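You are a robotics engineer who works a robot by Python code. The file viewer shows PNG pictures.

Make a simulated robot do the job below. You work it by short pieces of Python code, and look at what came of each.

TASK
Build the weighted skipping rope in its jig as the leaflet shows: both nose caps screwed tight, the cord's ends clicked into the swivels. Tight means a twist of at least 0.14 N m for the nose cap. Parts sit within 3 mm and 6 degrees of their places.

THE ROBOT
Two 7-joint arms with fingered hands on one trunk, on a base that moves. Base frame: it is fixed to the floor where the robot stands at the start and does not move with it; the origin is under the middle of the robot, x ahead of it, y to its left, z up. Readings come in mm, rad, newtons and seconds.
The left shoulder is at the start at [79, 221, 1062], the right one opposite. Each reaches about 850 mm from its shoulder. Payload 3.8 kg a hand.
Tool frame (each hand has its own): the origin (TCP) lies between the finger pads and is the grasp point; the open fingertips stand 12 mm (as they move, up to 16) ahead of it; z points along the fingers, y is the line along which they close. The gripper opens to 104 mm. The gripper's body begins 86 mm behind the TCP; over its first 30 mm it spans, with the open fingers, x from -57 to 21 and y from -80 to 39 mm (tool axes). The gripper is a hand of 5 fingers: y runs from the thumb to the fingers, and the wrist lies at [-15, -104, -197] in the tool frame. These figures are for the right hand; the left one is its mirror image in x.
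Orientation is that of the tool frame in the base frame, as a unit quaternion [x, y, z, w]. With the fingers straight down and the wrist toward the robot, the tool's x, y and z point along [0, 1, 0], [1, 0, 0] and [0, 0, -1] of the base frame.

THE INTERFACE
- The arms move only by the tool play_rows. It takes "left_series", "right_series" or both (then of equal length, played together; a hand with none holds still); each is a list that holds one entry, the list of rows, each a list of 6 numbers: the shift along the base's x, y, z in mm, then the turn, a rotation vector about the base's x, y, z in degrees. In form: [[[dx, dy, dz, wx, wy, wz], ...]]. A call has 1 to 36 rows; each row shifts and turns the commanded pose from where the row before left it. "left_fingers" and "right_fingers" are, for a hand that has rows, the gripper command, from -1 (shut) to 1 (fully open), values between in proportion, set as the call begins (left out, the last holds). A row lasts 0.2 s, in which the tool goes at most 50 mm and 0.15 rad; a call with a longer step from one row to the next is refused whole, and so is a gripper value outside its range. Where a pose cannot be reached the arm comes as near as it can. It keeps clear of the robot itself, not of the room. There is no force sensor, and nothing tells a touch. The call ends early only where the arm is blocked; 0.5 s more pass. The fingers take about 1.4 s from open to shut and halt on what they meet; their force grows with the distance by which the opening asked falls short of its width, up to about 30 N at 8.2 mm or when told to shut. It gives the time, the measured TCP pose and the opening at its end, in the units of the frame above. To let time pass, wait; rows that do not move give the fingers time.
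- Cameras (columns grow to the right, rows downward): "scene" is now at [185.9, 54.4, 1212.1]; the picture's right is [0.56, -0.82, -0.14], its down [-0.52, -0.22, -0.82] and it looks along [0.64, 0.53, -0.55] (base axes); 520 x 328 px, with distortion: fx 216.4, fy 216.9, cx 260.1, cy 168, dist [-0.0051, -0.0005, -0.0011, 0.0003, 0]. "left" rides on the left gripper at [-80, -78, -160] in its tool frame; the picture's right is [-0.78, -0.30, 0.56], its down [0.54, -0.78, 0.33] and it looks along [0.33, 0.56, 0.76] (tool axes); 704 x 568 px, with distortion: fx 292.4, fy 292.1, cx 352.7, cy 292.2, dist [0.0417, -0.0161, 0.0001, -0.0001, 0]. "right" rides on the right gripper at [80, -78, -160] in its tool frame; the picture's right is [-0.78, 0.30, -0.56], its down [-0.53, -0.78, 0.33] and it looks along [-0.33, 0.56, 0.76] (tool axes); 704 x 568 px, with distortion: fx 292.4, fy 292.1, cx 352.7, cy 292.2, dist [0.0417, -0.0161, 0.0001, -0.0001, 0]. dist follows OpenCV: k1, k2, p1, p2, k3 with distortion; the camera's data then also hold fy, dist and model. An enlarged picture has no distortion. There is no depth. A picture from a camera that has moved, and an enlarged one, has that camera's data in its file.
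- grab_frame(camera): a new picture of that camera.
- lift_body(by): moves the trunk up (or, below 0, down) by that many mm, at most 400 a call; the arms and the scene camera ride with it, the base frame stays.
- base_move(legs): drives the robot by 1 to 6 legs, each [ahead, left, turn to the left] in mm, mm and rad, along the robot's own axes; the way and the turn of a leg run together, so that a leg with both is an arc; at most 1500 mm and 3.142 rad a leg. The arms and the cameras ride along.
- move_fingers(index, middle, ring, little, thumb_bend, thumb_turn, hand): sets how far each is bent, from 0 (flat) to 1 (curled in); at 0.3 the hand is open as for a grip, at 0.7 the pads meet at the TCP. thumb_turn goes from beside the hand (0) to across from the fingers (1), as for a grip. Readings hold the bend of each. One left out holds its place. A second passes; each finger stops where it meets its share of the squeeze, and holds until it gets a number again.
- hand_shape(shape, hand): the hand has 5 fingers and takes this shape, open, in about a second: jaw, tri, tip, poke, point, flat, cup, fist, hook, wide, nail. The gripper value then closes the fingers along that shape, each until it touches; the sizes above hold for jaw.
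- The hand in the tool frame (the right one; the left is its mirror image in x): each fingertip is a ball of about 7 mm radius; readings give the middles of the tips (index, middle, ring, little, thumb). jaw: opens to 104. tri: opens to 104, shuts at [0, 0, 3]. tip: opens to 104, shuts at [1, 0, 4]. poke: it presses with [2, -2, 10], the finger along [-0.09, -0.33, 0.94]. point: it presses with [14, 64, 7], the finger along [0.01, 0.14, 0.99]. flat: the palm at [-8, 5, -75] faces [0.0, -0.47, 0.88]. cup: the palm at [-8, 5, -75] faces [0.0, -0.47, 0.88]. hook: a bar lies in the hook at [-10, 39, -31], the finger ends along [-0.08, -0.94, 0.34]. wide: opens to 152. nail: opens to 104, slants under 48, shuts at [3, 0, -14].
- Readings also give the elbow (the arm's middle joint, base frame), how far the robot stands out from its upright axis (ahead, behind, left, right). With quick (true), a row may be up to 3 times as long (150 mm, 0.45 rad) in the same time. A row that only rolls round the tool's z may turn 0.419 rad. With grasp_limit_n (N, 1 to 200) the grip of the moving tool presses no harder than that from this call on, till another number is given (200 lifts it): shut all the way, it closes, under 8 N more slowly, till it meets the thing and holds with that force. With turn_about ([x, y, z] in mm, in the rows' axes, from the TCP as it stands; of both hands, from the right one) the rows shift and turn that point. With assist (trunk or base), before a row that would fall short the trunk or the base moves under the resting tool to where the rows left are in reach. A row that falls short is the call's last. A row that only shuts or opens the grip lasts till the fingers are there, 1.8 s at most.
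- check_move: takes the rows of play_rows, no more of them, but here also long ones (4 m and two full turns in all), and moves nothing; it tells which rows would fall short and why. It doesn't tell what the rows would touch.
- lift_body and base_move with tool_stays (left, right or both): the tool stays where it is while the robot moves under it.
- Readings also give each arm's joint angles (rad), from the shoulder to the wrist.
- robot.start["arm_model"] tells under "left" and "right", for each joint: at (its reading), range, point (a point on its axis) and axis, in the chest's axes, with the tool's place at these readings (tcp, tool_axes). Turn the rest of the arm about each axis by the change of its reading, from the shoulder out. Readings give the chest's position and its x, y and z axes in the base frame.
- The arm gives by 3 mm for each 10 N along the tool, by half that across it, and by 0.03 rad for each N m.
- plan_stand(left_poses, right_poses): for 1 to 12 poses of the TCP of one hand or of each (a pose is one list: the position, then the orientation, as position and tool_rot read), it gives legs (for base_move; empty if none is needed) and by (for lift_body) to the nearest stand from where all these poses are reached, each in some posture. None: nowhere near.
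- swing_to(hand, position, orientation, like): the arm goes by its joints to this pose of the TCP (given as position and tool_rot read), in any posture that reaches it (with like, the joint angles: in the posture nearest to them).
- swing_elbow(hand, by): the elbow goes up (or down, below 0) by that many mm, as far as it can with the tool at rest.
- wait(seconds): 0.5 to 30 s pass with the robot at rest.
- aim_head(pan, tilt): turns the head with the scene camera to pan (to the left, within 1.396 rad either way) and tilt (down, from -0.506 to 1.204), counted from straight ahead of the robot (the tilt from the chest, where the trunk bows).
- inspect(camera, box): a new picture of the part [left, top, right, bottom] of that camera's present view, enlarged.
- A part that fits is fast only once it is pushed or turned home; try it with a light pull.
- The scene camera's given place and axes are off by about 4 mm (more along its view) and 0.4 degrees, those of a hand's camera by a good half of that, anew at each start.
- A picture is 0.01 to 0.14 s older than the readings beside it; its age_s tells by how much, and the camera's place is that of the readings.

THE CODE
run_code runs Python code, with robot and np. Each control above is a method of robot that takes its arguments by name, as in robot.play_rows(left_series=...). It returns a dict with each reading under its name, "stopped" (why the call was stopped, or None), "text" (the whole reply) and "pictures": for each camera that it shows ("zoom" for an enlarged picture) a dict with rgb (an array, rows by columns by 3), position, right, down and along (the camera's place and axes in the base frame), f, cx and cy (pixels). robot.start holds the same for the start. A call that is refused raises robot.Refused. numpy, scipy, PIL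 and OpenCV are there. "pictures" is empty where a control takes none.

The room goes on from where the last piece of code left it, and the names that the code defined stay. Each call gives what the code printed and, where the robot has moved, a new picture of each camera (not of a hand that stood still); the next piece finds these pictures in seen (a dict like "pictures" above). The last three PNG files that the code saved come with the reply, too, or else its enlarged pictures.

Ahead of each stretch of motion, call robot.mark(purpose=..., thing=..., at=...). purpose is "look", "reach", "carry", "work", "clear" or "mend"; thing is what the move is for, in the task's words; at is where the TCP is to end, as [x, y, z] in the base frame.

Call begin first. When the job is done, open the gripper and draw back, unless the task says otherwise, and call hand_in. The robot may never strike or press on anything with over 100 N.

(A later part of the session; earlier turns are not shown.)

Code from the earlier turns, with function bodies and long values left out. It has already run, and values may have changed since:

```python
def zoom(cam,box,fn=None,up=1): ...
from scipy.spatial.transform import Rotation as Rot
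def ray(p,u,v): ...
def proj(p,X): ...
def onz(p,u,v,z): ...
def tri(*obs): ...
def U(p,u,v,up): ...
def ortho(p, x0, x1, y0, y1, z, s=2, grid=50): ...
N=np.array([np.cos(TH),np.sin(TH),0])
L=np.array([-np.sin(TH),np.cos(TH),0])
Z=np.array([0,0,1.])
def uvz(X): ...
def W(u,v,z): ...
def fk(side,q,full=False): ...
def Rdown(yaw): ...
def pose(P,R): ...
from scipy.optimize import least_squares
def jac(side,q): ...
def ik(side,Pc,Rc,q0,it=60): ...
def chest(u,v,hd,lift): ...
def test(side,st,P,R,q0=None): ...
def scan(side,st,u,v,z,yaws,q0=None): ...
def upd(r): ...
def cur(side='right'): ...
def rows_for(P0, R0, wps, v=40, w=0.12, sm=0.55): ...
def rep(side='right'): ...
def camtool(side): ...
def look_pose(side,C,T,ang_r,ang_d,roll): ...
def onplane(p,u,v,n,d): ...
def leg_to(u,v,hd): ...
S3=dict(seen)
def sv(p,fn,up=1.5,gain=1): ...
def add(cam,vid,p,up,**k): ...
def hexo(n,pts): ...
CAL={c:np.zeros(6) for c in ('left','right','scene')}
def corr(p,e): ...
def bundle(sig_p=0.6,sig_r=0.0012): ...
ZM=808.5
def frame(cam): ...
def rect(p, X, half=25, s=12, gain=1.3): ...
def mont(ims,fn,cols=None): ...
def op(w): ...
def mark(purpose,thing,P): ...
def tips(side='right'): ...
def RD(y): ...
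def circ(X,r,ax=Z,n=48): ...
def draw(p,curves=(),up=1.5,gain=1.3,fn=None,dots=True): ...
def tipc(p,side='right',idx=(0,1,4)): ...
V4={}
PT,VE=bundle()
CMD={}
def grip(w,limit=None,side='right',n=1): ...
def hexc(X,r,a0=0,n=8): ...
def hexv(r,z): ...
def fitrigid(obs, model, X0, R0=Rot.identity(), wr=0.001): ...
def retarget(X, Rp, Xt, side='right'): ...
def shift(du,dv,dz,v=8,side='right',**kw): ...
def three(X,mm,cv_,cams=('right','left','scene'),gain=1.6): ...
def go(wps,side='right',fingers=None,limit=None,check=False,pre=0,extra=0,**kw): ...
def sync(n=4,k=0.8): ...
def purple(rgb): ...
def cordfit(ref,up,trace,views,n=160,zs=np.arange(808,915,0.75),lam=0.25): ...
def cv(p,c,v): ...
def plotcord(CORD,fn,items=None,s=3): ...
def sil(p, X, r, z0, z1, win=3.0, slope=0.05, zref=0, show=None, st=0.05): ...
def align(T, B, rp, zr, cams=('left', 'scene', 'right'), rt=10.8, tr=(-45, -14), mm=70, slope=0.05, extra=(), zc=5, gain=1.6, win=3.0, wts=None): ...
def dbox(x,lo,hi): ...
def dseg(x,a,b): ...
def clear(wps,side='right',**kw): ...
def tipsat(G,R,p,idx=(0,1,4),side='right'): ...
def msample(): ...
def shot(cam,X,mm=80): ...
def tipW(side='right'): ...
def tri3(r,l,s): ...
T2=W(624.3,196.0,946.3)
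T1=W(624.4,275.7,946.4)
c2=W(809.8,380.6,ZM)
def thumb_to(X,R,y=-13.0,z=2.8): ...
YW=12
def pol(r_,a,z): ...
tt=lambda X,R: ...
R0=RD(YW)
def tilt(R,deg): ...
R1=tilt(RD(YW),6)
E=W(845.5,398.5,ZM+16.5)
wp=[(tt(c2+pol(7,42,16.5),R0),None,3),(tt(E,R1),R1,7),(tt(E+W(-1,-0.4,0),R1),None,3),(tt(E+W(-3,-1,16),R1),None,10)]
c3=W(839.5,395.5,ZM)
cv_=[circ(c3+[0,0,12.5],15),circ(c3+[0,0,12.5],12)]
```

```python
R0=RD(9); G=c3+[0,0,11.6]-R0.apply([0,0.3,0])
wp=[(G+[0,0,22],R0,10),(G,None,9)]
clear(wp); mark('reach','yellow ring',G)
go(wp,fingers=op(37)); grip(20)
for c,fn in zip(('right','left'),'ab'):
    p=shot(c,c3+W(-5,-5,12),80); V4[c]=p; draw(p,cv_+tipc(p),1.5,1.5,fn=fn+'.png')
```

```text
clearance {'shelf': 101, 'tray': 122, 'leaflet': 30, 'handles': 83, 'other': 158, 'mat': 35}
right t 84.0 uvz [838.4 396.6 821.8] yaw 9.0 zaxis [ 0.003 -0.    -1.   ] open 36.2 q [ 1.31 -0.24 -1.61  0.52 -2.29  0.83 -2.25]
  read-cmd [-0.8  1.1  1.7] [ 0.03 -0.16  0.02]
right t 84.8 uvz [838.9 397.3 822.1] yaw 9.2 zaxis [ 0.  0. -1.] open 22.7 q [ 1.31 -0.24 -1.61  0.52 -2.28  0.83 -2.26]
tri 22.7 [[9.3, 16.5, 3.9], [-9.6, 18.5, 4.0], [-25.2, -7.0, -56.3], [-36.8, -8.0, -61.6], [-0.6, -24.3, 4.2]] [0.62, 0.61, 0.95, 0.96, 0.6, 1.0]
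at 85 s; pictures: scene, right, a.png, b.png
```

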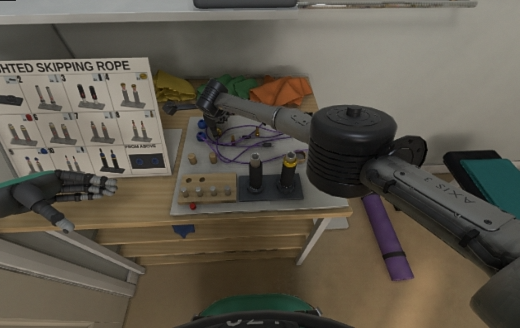

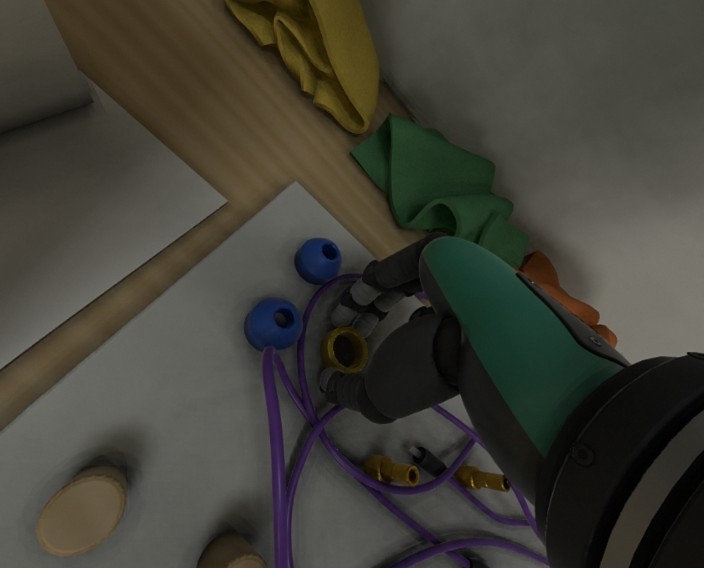

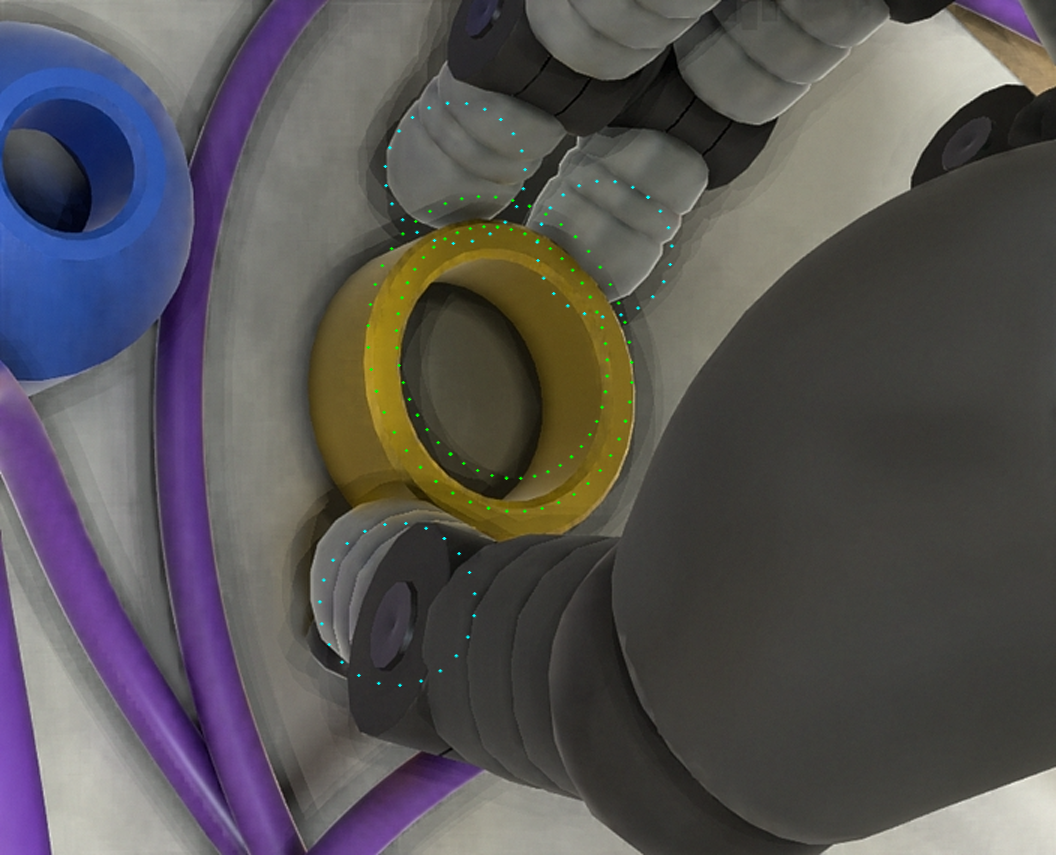

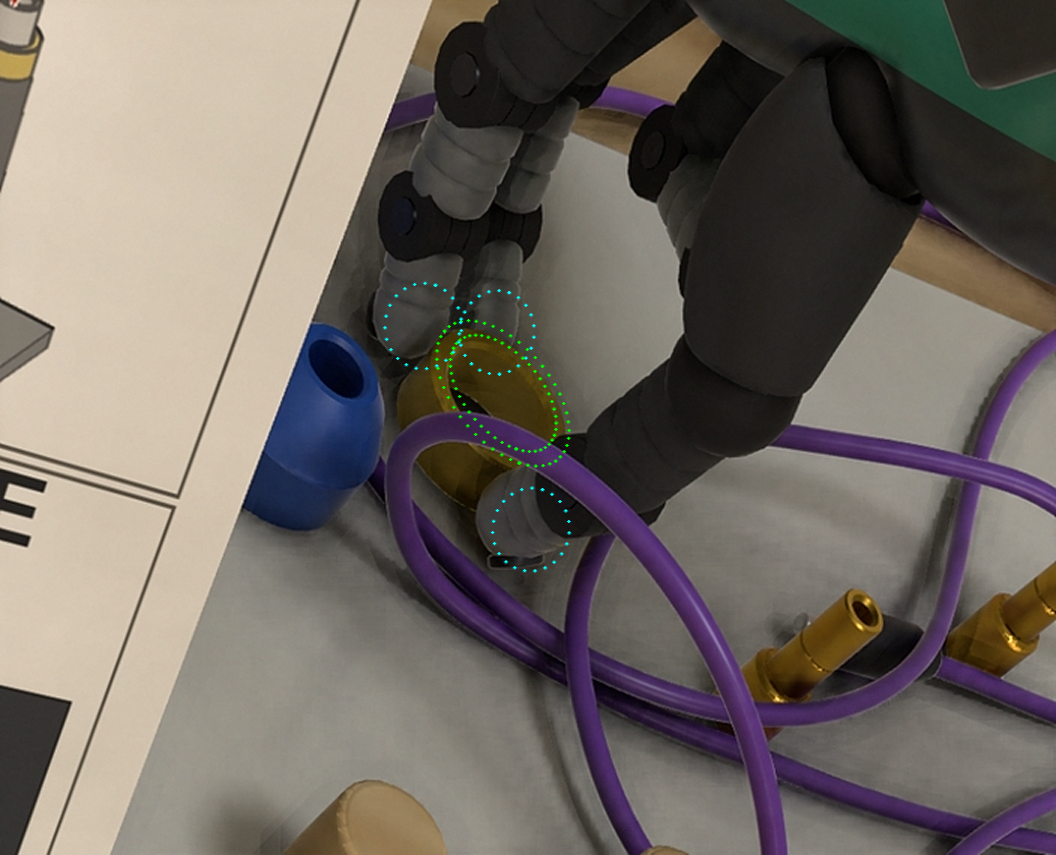

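```python
P0,R0=CMD['right']
off=np.array([0.2,-1.0,11.8]); R1=RD(15)
H=T1+[0,0,3.5]-R1.apply(off)
mark('carry','yellow ring',H-[0,0,29])
wp=[(P0+[0,0,30],None,14),(W(825,385,915),RD(10),35),(H+W(60,35,22),R1),(H+[0,0,10],R1,30),(H,None,10)]
clear(wp); go(wp); tips(); msample()
B=T1+[0,0,3.5]
three(T1+[0,0,6],60,[(circ(T1,11),1),circ(B,15),circ(B+[0,0,12.5],15),circ(B+[0,0,12.5],12)],gain=1.5)
```

```text
clearance {'shelf': 79, 'tray': 105, 'leaflet': 30, 'handles': 32, 'other': 159, 'mat': 37}
right t 87.9 uvz [624.3 274.5 960.9] yaw 15.1 zaxis [ 0.003 -0.003 -1.   ] open 21.3 q [ 1.48  0.66 -1.56  2.18 -2.36  1.38 -1.83]
  read-cmd [-1.1 -1.3 -0.8] [-0.12 -0.2   0.09]
tri 21.3 [[8.5, 13.5, 4.1], [-8.7, 19.0, 4.6], [-24.8, -4.3, -65.4], [-36.9, -6.4, -69.8], [-0.7, -20.1, 3.0]] [0.65, 0.6, 1.0, 1.0, 0.61, 1.0]
at 88 s; pictures: scene, right, a.png, b.png, c.png
```

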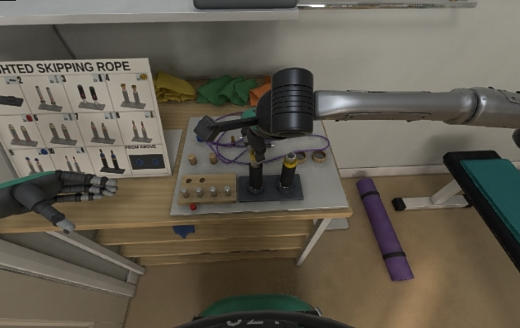

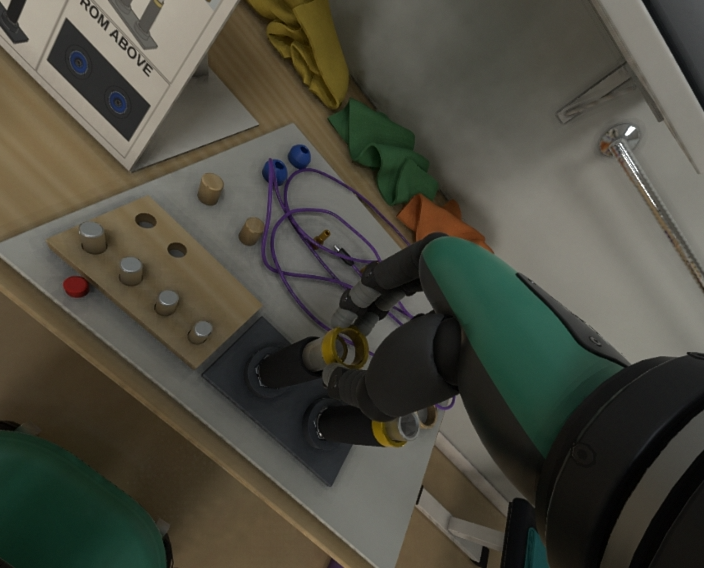

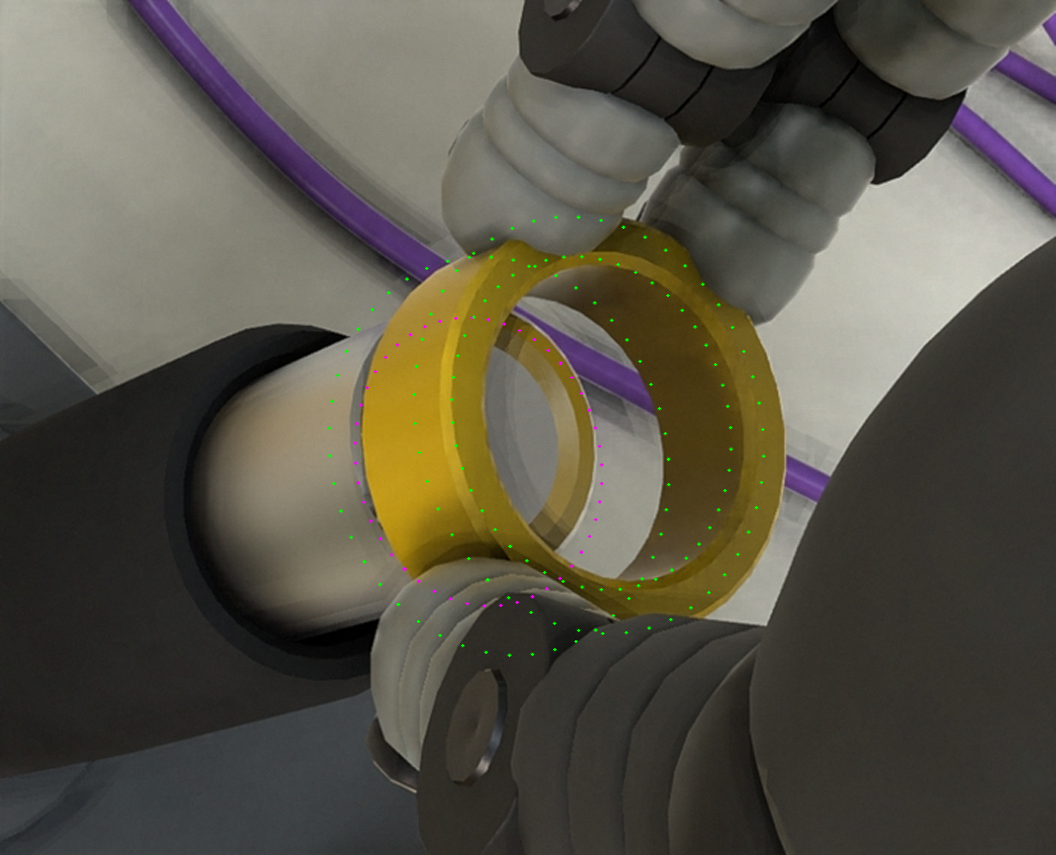

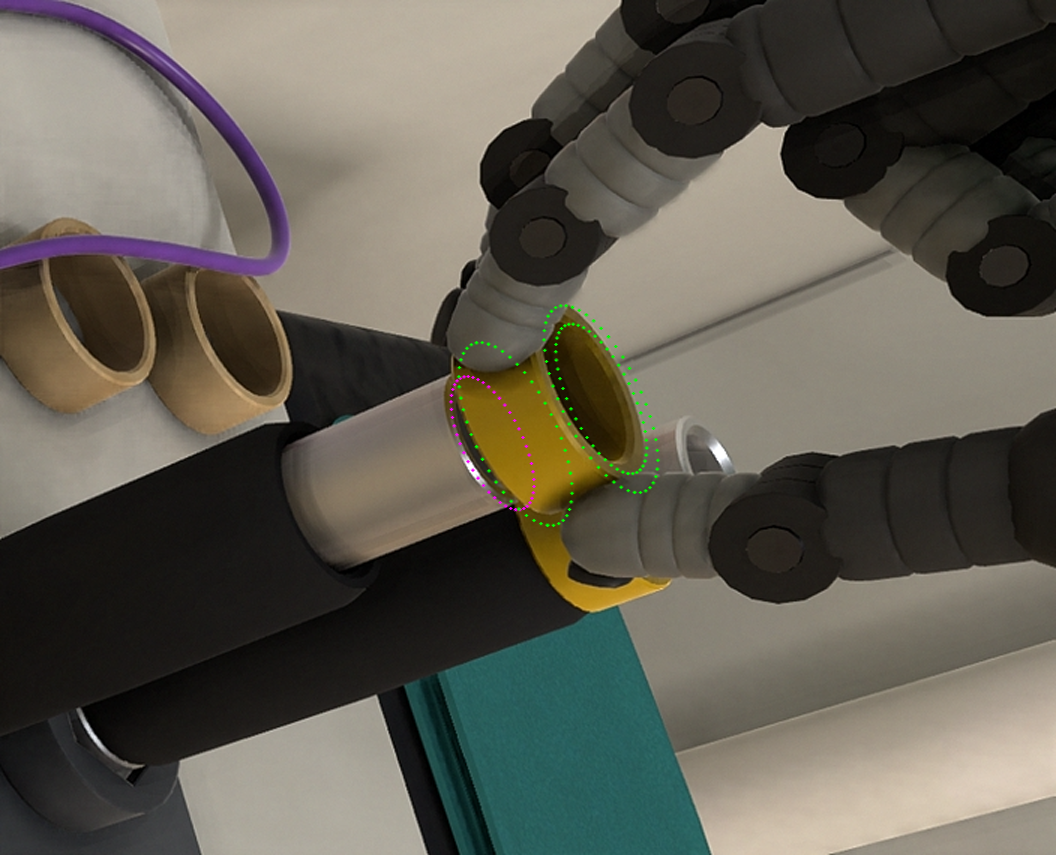

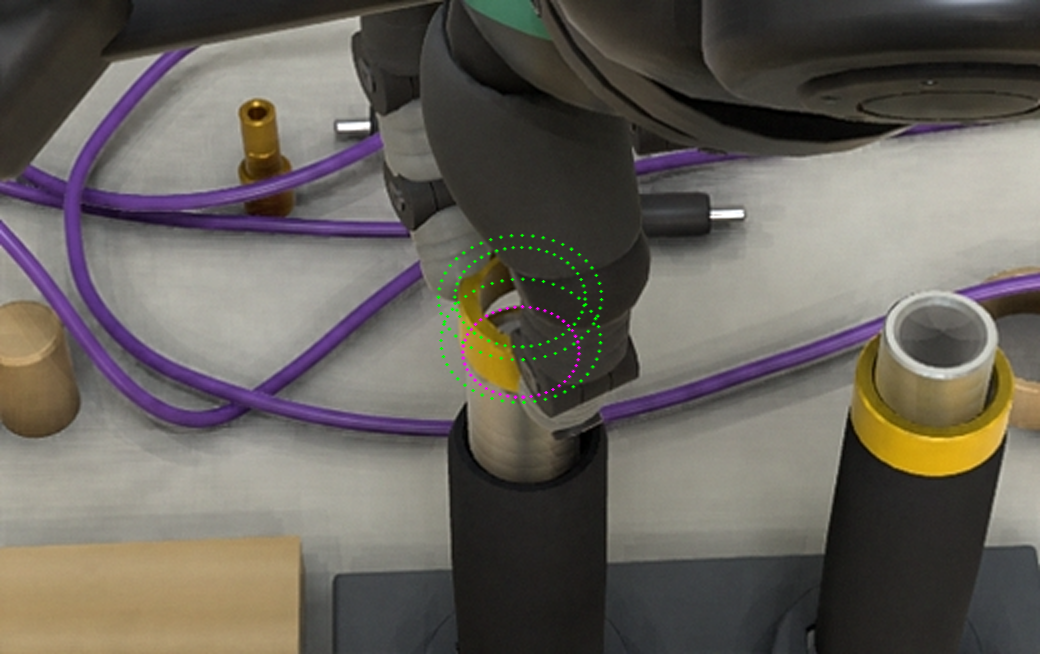

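```python
def fitcirc(obs,X0,R0=Rot.identity(),wr=3.0):
    # obs: (pic,up,radius,height,[(u,v)...]) on circles round the part's axis
    def res(x):
        R=Rot.from_rotvec([x[3],x[4],0])*R0; ax=R.apply(Z); o=[]
        for p,up,r_,h,pk in obs:
            uv=proj(p,circ(X0+x[:3]+h*ax,r_,ax,120)); a=uv[:-1]; d=np.diff(uv,axis=0)
            for q in pk:
                q=(np.array(q)+.5)/up-.5; t=np.clip(((q-a)*d).sum(1)/(d*d).sum(1),0,1); w=q-a-t[:,None]*d; k=(w*w).sum(1).argmin()
                o.append((w[k,0]*d[k,1]-w[k,1]*d[k,0])/np.linalg.norm(d[k]))
        return np.r_[o,x[3:5]*wr]
    s=least_squares(res,np.zeros(5),x_scale=[1,1,1,.05,.05],loss='soft_l1'); R=Rot.from_rotvec([s.x[3],s.x[4],0])*R0
    ax=R.apply(Z); print('rms',s.fun.std().round(2),'lean deg u,v',np.degrees([ax@N,ax@L]).round(1))
    return X0+s.x[:3],R
r_,l_,s_=V4['right'],V4['left'],V4['scene']
obs=[(r_,1.5,11.9,11.8,[(487,400),(498,480),(560,555),(625,578),(700,548),(741,470),(735,380),(690,300),(620,266),(560,268),(510,312)]),
(r_,1.5,11.9,0.7,[(522,297),(600,322),(650,400),(665,480),(650,550)]),
(r_,1.5,15,0.7,[(362,430),(375,510),(405,565),(378,345),(420,285)]),
(l_,1.5,15,11.8,[(567,308),(600,340),(635,405),(648,450),(635,474),(590,452),(553,400),(539,350)]),
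(l_,1.5,15,0.7,[(451,380),(460,420),(490,470),(525,505),(550,512)]),
(s_,2,15,0.7,[(462,345),(480,375),(510,390)])]
Xb,Rb=fitcirc(obs,B)
Xt,_=fitcirc([(r_,1.5,11,-0.6,[(351,440),(360,370),(370,510),(596,440),(585,385),(588,500),(545,335)]),(l_,1.5,11,-0.6,[(445,395),(452,440),(480,485),(505,505)])],T1,wr=1000)
print(uvz(Xb-Xt),uvz(Xt-T1))
ax=Rb.apply(Z); cv_=[circ(Xb+h*ax,rr,ax) for h,rr in ((0.7,15),(11.8,15),(11.8,11.9))]+[(circ(Xt-[0,0,.6],11),1)]
mont([draw(p,cv_,1,1.5) for p in (r_,l_)],'a.png')
```

```text
rms 2.73 lean deg u,v [1.9 0.6]
rms 0.99 lean deg u,v [-0.  0.]
[ 1.5 -3.4  1.5] [1.  1.2 0.3]
at 88 s; pictures: a.png
```

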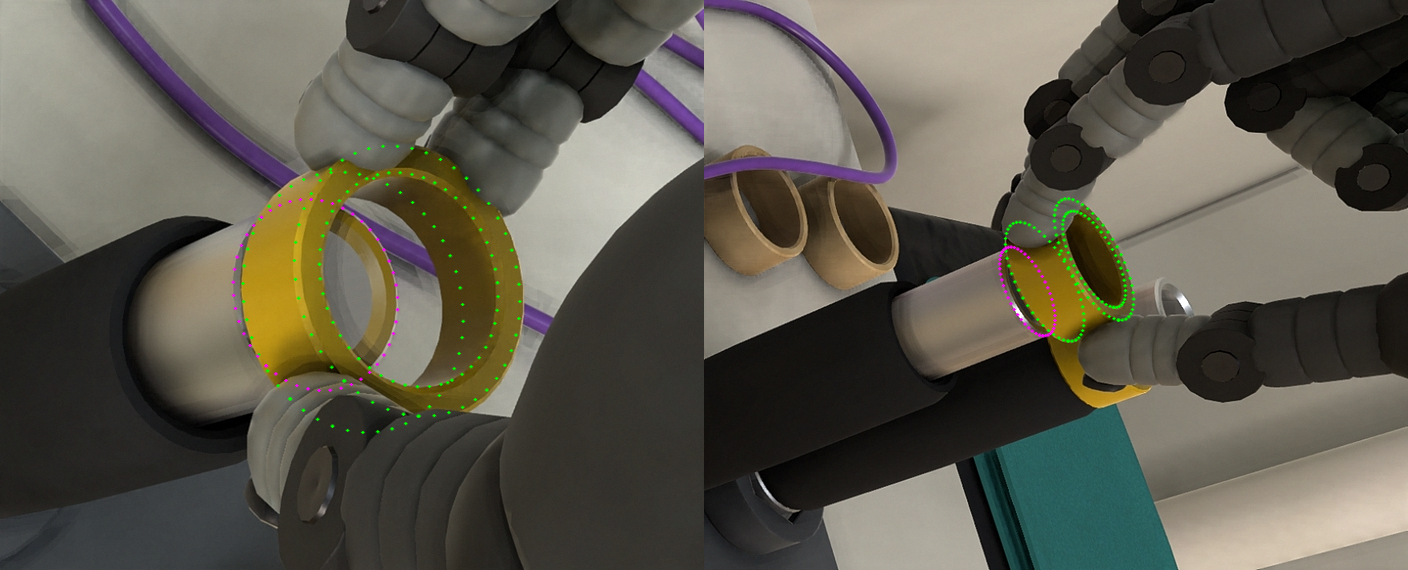

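```python
shift(-1.9,3.0,0.0)
B=T1+[0,0,1.8]
three(T1+[0,0,6],60,[(circ(T1,11),1),circ(B,15),circ(B+[0,0,12.5],15),circ(B+[0,0,12.5],12)],gain=1.5); tips()
```

```text
right t 88.8 uvz [623.9 278.1 959.9] yaw 15.1 zaxis [ 0.003 -0.003 -1.   ] open 21.6 q [ 1.48  0.65 -1.56  2.18 -2.36  1.38 -1.83]
  read-cmd [ 0.4 -0.7 -1.8] [-0.12 -0.2   0.09]
tri 21.6 [[8.8, 14.2, 4.1], [-8.7, 19.0, 4.6], [-25.1, -5.9, -62.7], [-36.8, -7.6, -68.0], [-1.0, -21.4, 2.7]] [0.65, 0.61, 1.0, 1.0, 0.62, 1.0]
at 89 s; pictures: scene, right, a.png, b.png, c.png
```

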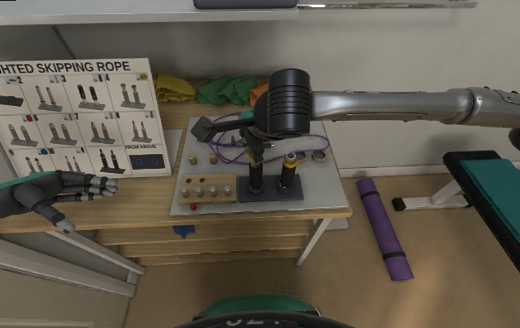

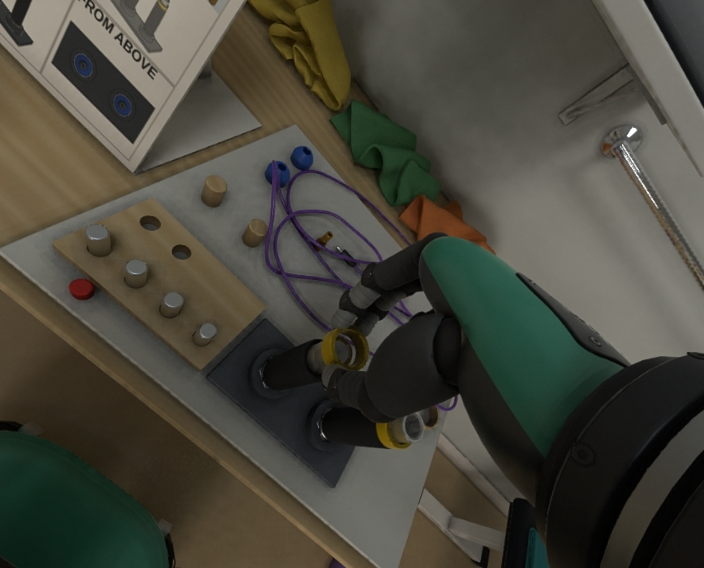

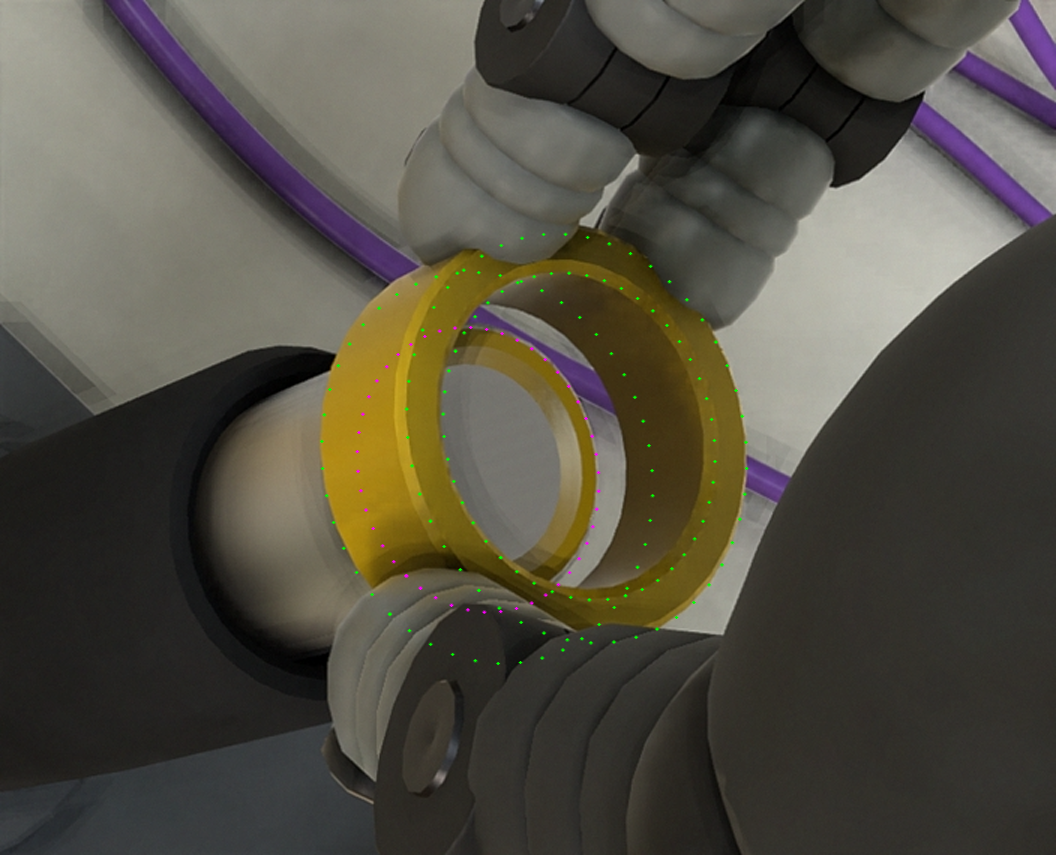

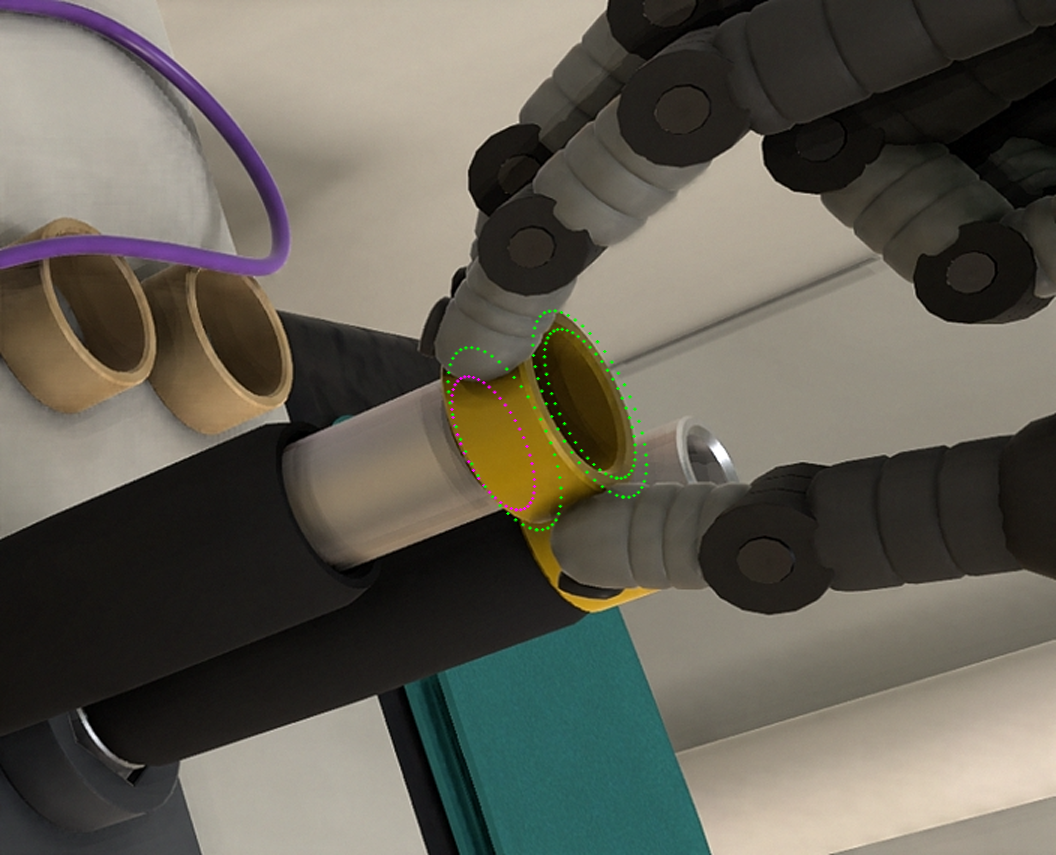

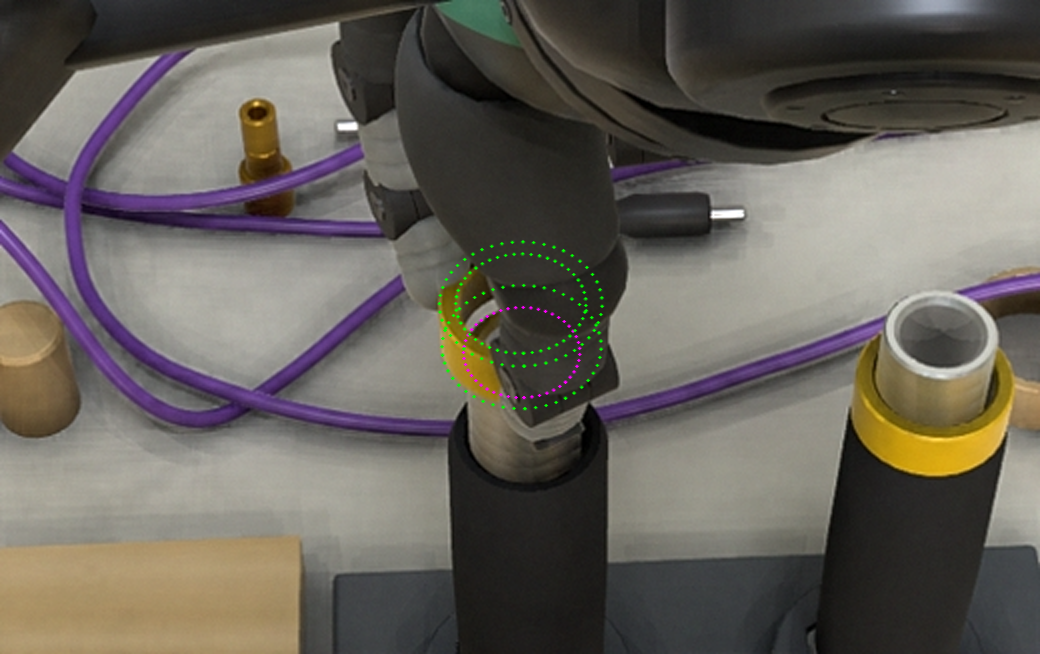

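```python
P=CMD['right'][0]; c_=W(-0.5,-0.3,0)
go([(P+c_+[0,0,-1],None,1.5),(P+c_+[0,0,-8],None,3.5),(P+c_+[0,0,-26],None,7)],sm=0.35)
B=T1+[0,0,-25]
three(T1+[0,0,-12],70,[(circ(T1,11),1),circ(B,15),circ(B+[0,0,12.5],15)],gain=1.5,cams=('right','left'))
```

```text
right t 90.4 uvz [623.5 278.2 933.9] yaw 15.2 zaxis [ 0.001 -0.001 -1.   ] open 21.4 q [ 1.44  0.65 -1.6   2.16 -2.43  1.35 -1.81]
  read-cmd [ 0.4 -0.3 -1.8] [-0.06 -0.1   0.15]
at 90 s; pictures: scene, right, a.png, b.png
```

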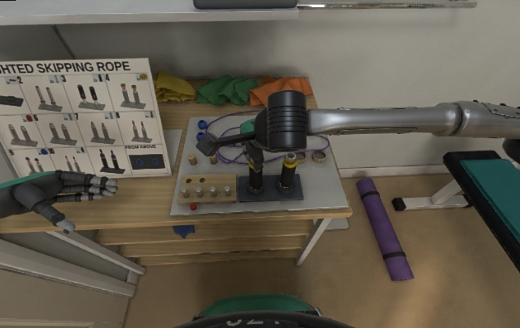

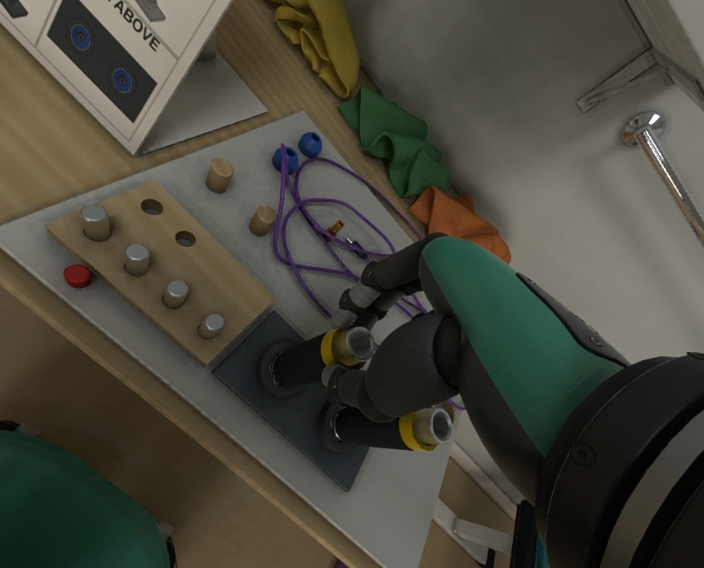

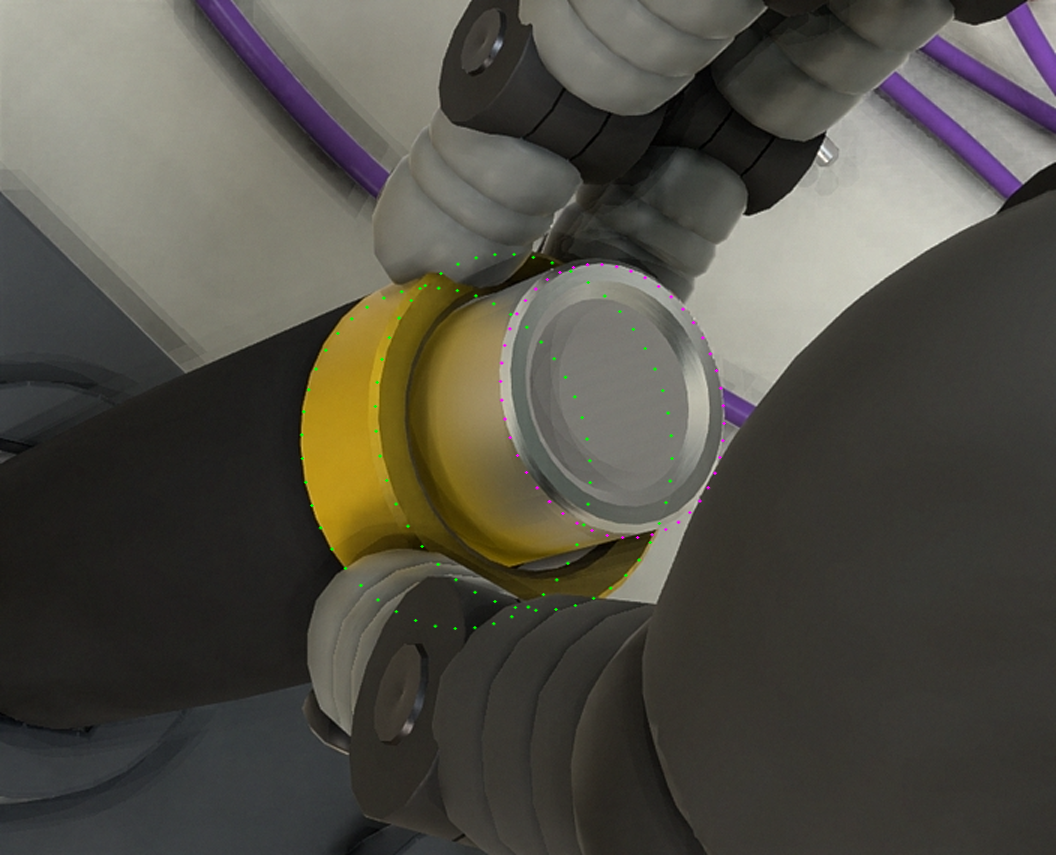

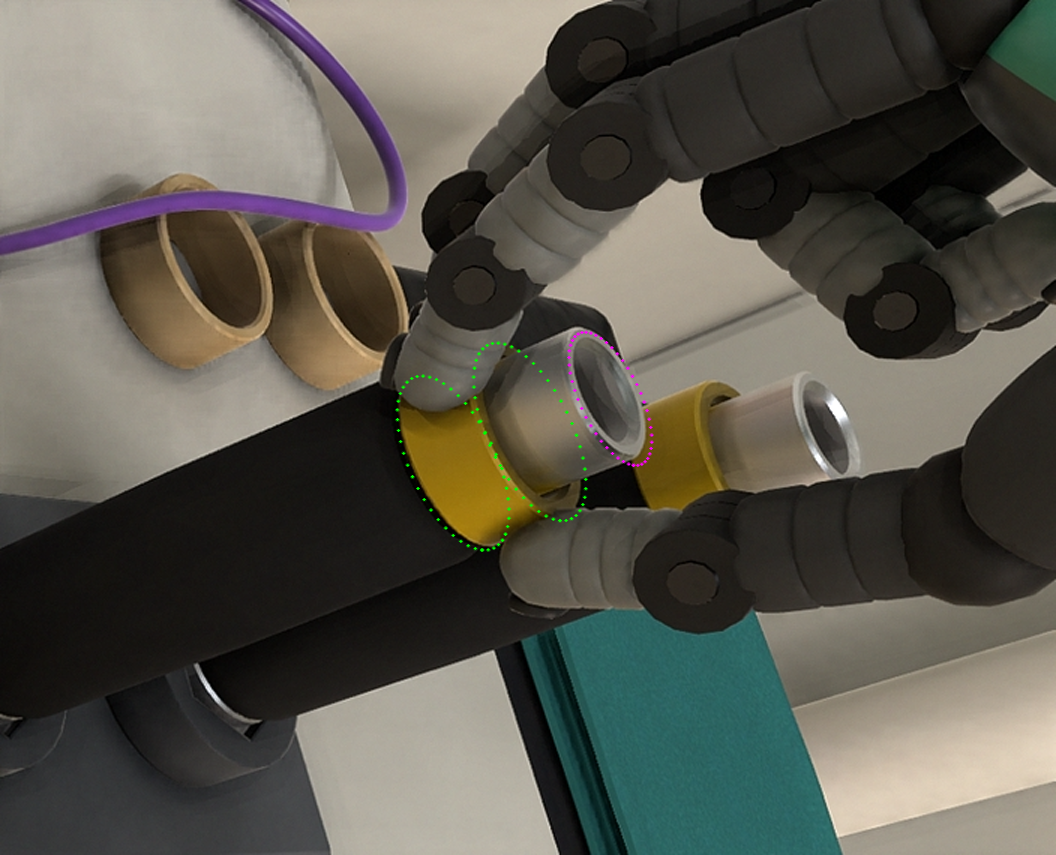

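```python
P=CMD['right'][0]
mark('clear','yellow ring',P+[0,0,42])
go([(P+[0,0,42],None,22)],fingers=op(40),pre=2); sync(); msample()
mark('reach','red pad',PT['P1'])
r=upd(robot.hand_shape(shape='tip',hand='right')); tips()
def locate(X,r,z0,z1,cams,mm=60,win=3.0,pics=None):
    A=[];b=[];ims=[]
    for c in cams:
        p=shot(c,X+[0,0,(z0+z1)/2],mm) if isinstance(c,str) else c; sh=[]
        e,o,s,rr=sil(p,X,r,z0,z1,slope=0,win=win,show=sh); A.append([e@N,e@L]); b.append(o); print('  ',c if isinstance(c,str) else 'pic',np.round(A[-1],2),'off %.2f r %.2f'%(o,rr))
        ims.append(draw(p,sh,704/p['rgb'].shape[1],1.4))
    x=np.linalg.lstsq(np.array(A),np.array(b),rcond=None)[0]; X2=X+W(x[0],x[1],0); print('  ->',uvz(X2),'resid',(np.array(A)@x-b).round(2)); return X2,ims
P2b,i1=locate(np.r_[PT['P2'][:2],ZM],6.8,3,11,('left','scene'))
W4b,i2=locate(np.r_[PT['W4'][:2],ZM],6.8,24,41,('left','scene'))
mont(i1+i2,'a.png',2)
p=shot('left',(T1+T2)/2+[0,0,-15],90); draw(p,[circ(T+[0,0,z],15) for T in (T1,T2) for z in (-25,-12.5)]+[(circ(T1,11),1),(circ(T2,11),1)]+tipc(p),1.5,1.5,fn='b.png');
```

```text
right t 93.1 uvz [621.  277.5 974.9] yaw 15.0 zaxis [ 0.003 -0.003 -1.   ] open 38.8 q [ 1.51  0.65 -1.54  2.19 -2.32  1.41 -1.83]
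  read-cmd [-2.  -1.  -2.8] [-0.12 -0.2  -0.01]
sync [-0.4 -0.6 -1.4] [-0.08 -0.14  0.07]
tip 98.7 [[0.3, 57.6, 1.4], [-9.3, -3.8, -44.8], [-24.8, -7.2, -55.0], [-36.2, -7.6, -62.0], [-0.3, -59.0, 1.6]] [0.3, 0.92, 0.95, 0.96, 0.34, 0.98]
   left [0.97 0.23] off 1.30 r 7.05
   scene [-0.52  0.86] off -0.00 r 7.05
  -> [576.3 438.  808.5] resid [ 0. -0.]
   left [0.97 0.25] off 1.15 r 7.15
   scene [-0.22  0.98] off 1.10 r 6.25
  -> [605.5 348.9 808.5] resid [0. 0.]
at 94 s; pictures: scene, right, a.png, b.png
```

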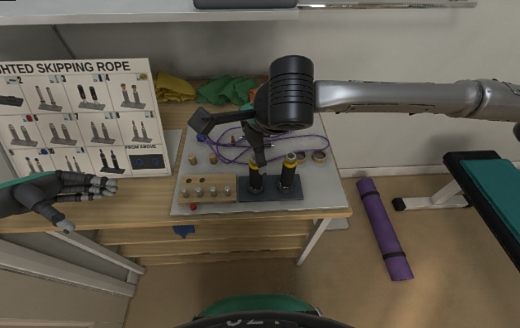

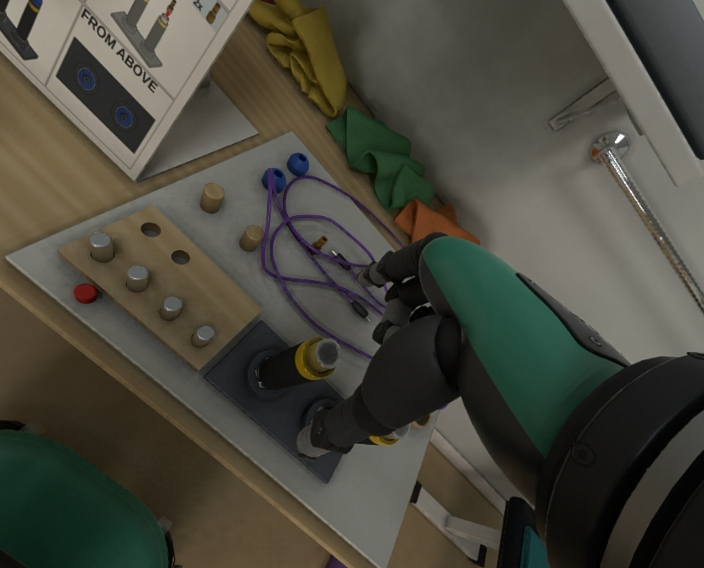

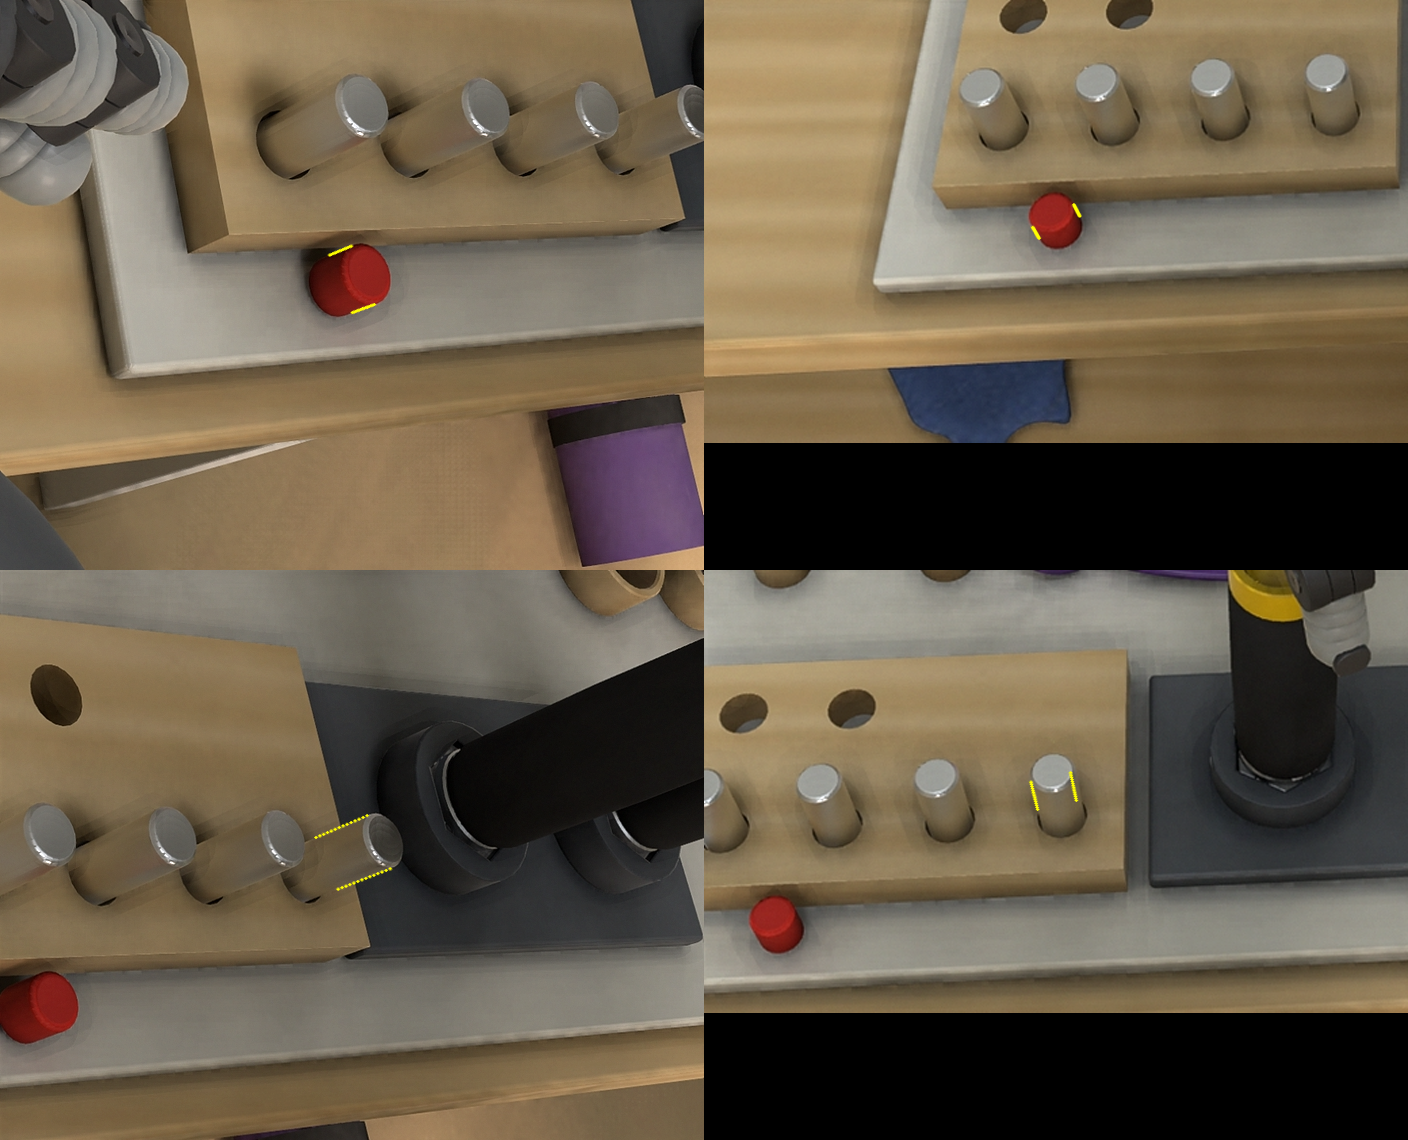

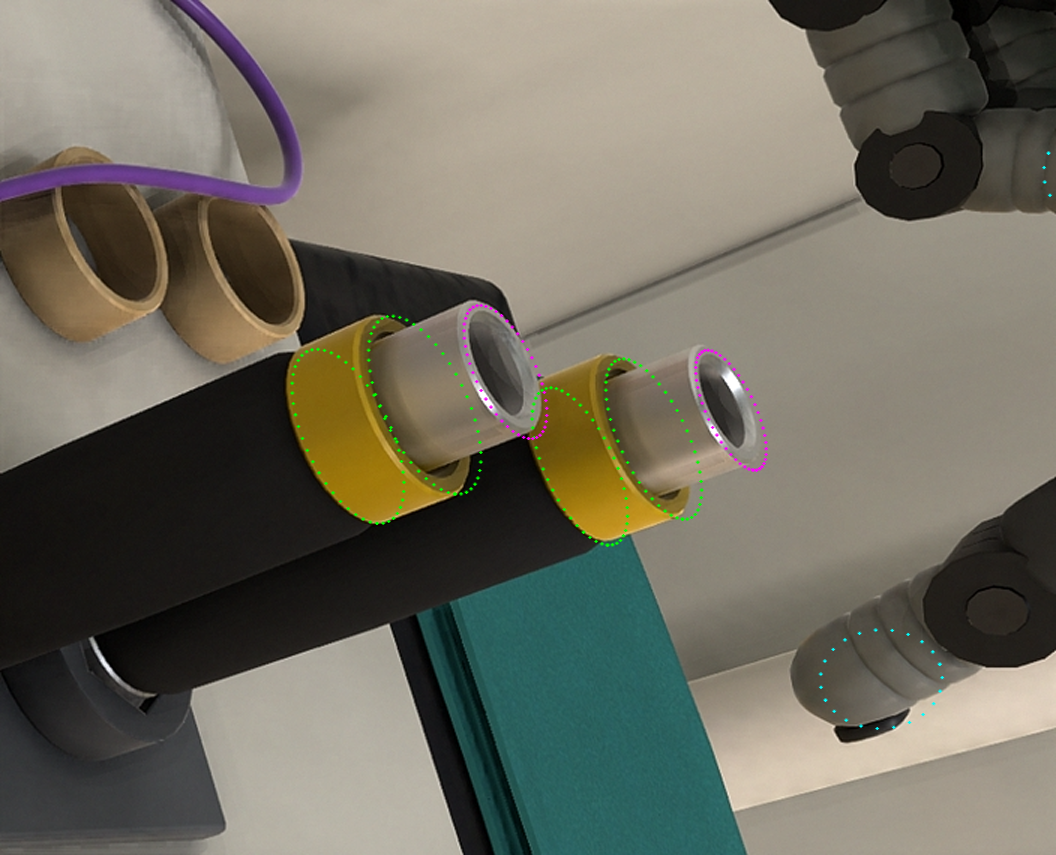

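```python
PIN={c:corr(S3[c],CAL[c]+VE[(c,3)]) for c in ('left','scene')}
_shot2=shot
def shot(cam,X,mm=80):
    q=_shot2(cam,X,mm)
    if cam in PIN:
        for k in ('position','right','down','along'): q[k]=PIN[cam][k]
    return q
R0=RD(-25); G=np.r_[PT['P1'][:2],ZM+14]
wp=[(W(740,235,985),RD(0)),(G+W(-15,0,85),R0),(G+[0,0,18],None,22)]
clear(wp+[(G,None)])
go(wp,fingers=op(25)); tips(); msample()
cv_=[circ(np.r_[G[:2],ZM+14],7),circ(np.r_[G[:2],ZM],7)]
for c,fn in zip(('right','left','scene'),'abc'):
    p=shot(c,G+[0,0,15],100); V4[c]=p; draw(p,cv_+tipc(p,idx=(0,4)),1.5 if c!='scene' else 2,1.5,fn=fn+'.png')
```

```text
clearance {'shelf': 68, 'tray': 92, 'leaflet': 183, 'handles': 46, 'other': 261, 'mat': 37}
right t 96.9 uvz [852.7 196.6 841. ] yaw -24.8 zaxis [ 0.001  0.007 -1.   ] open 23.4 q [ 1.35  0.26 -1.6   1.05 -2.43  1.18 -1.69]
  read-cmd [0.7 0.8 0.5] [0.41 0.04 0.23]
tip 23.4 [[0.1, 19.3, 4.1], [-9.6, -3.8, -47.3], [-25.6, -7.1, -55.9], [-37.1, -8.6, -62.3], [-0.8, -20.7, 3.0]] [0.59, 0.93, 0.95, 0.96, 0.61, 1.0]
at 97 s; pictures: scene, right, a.png, b.png, c.png
```

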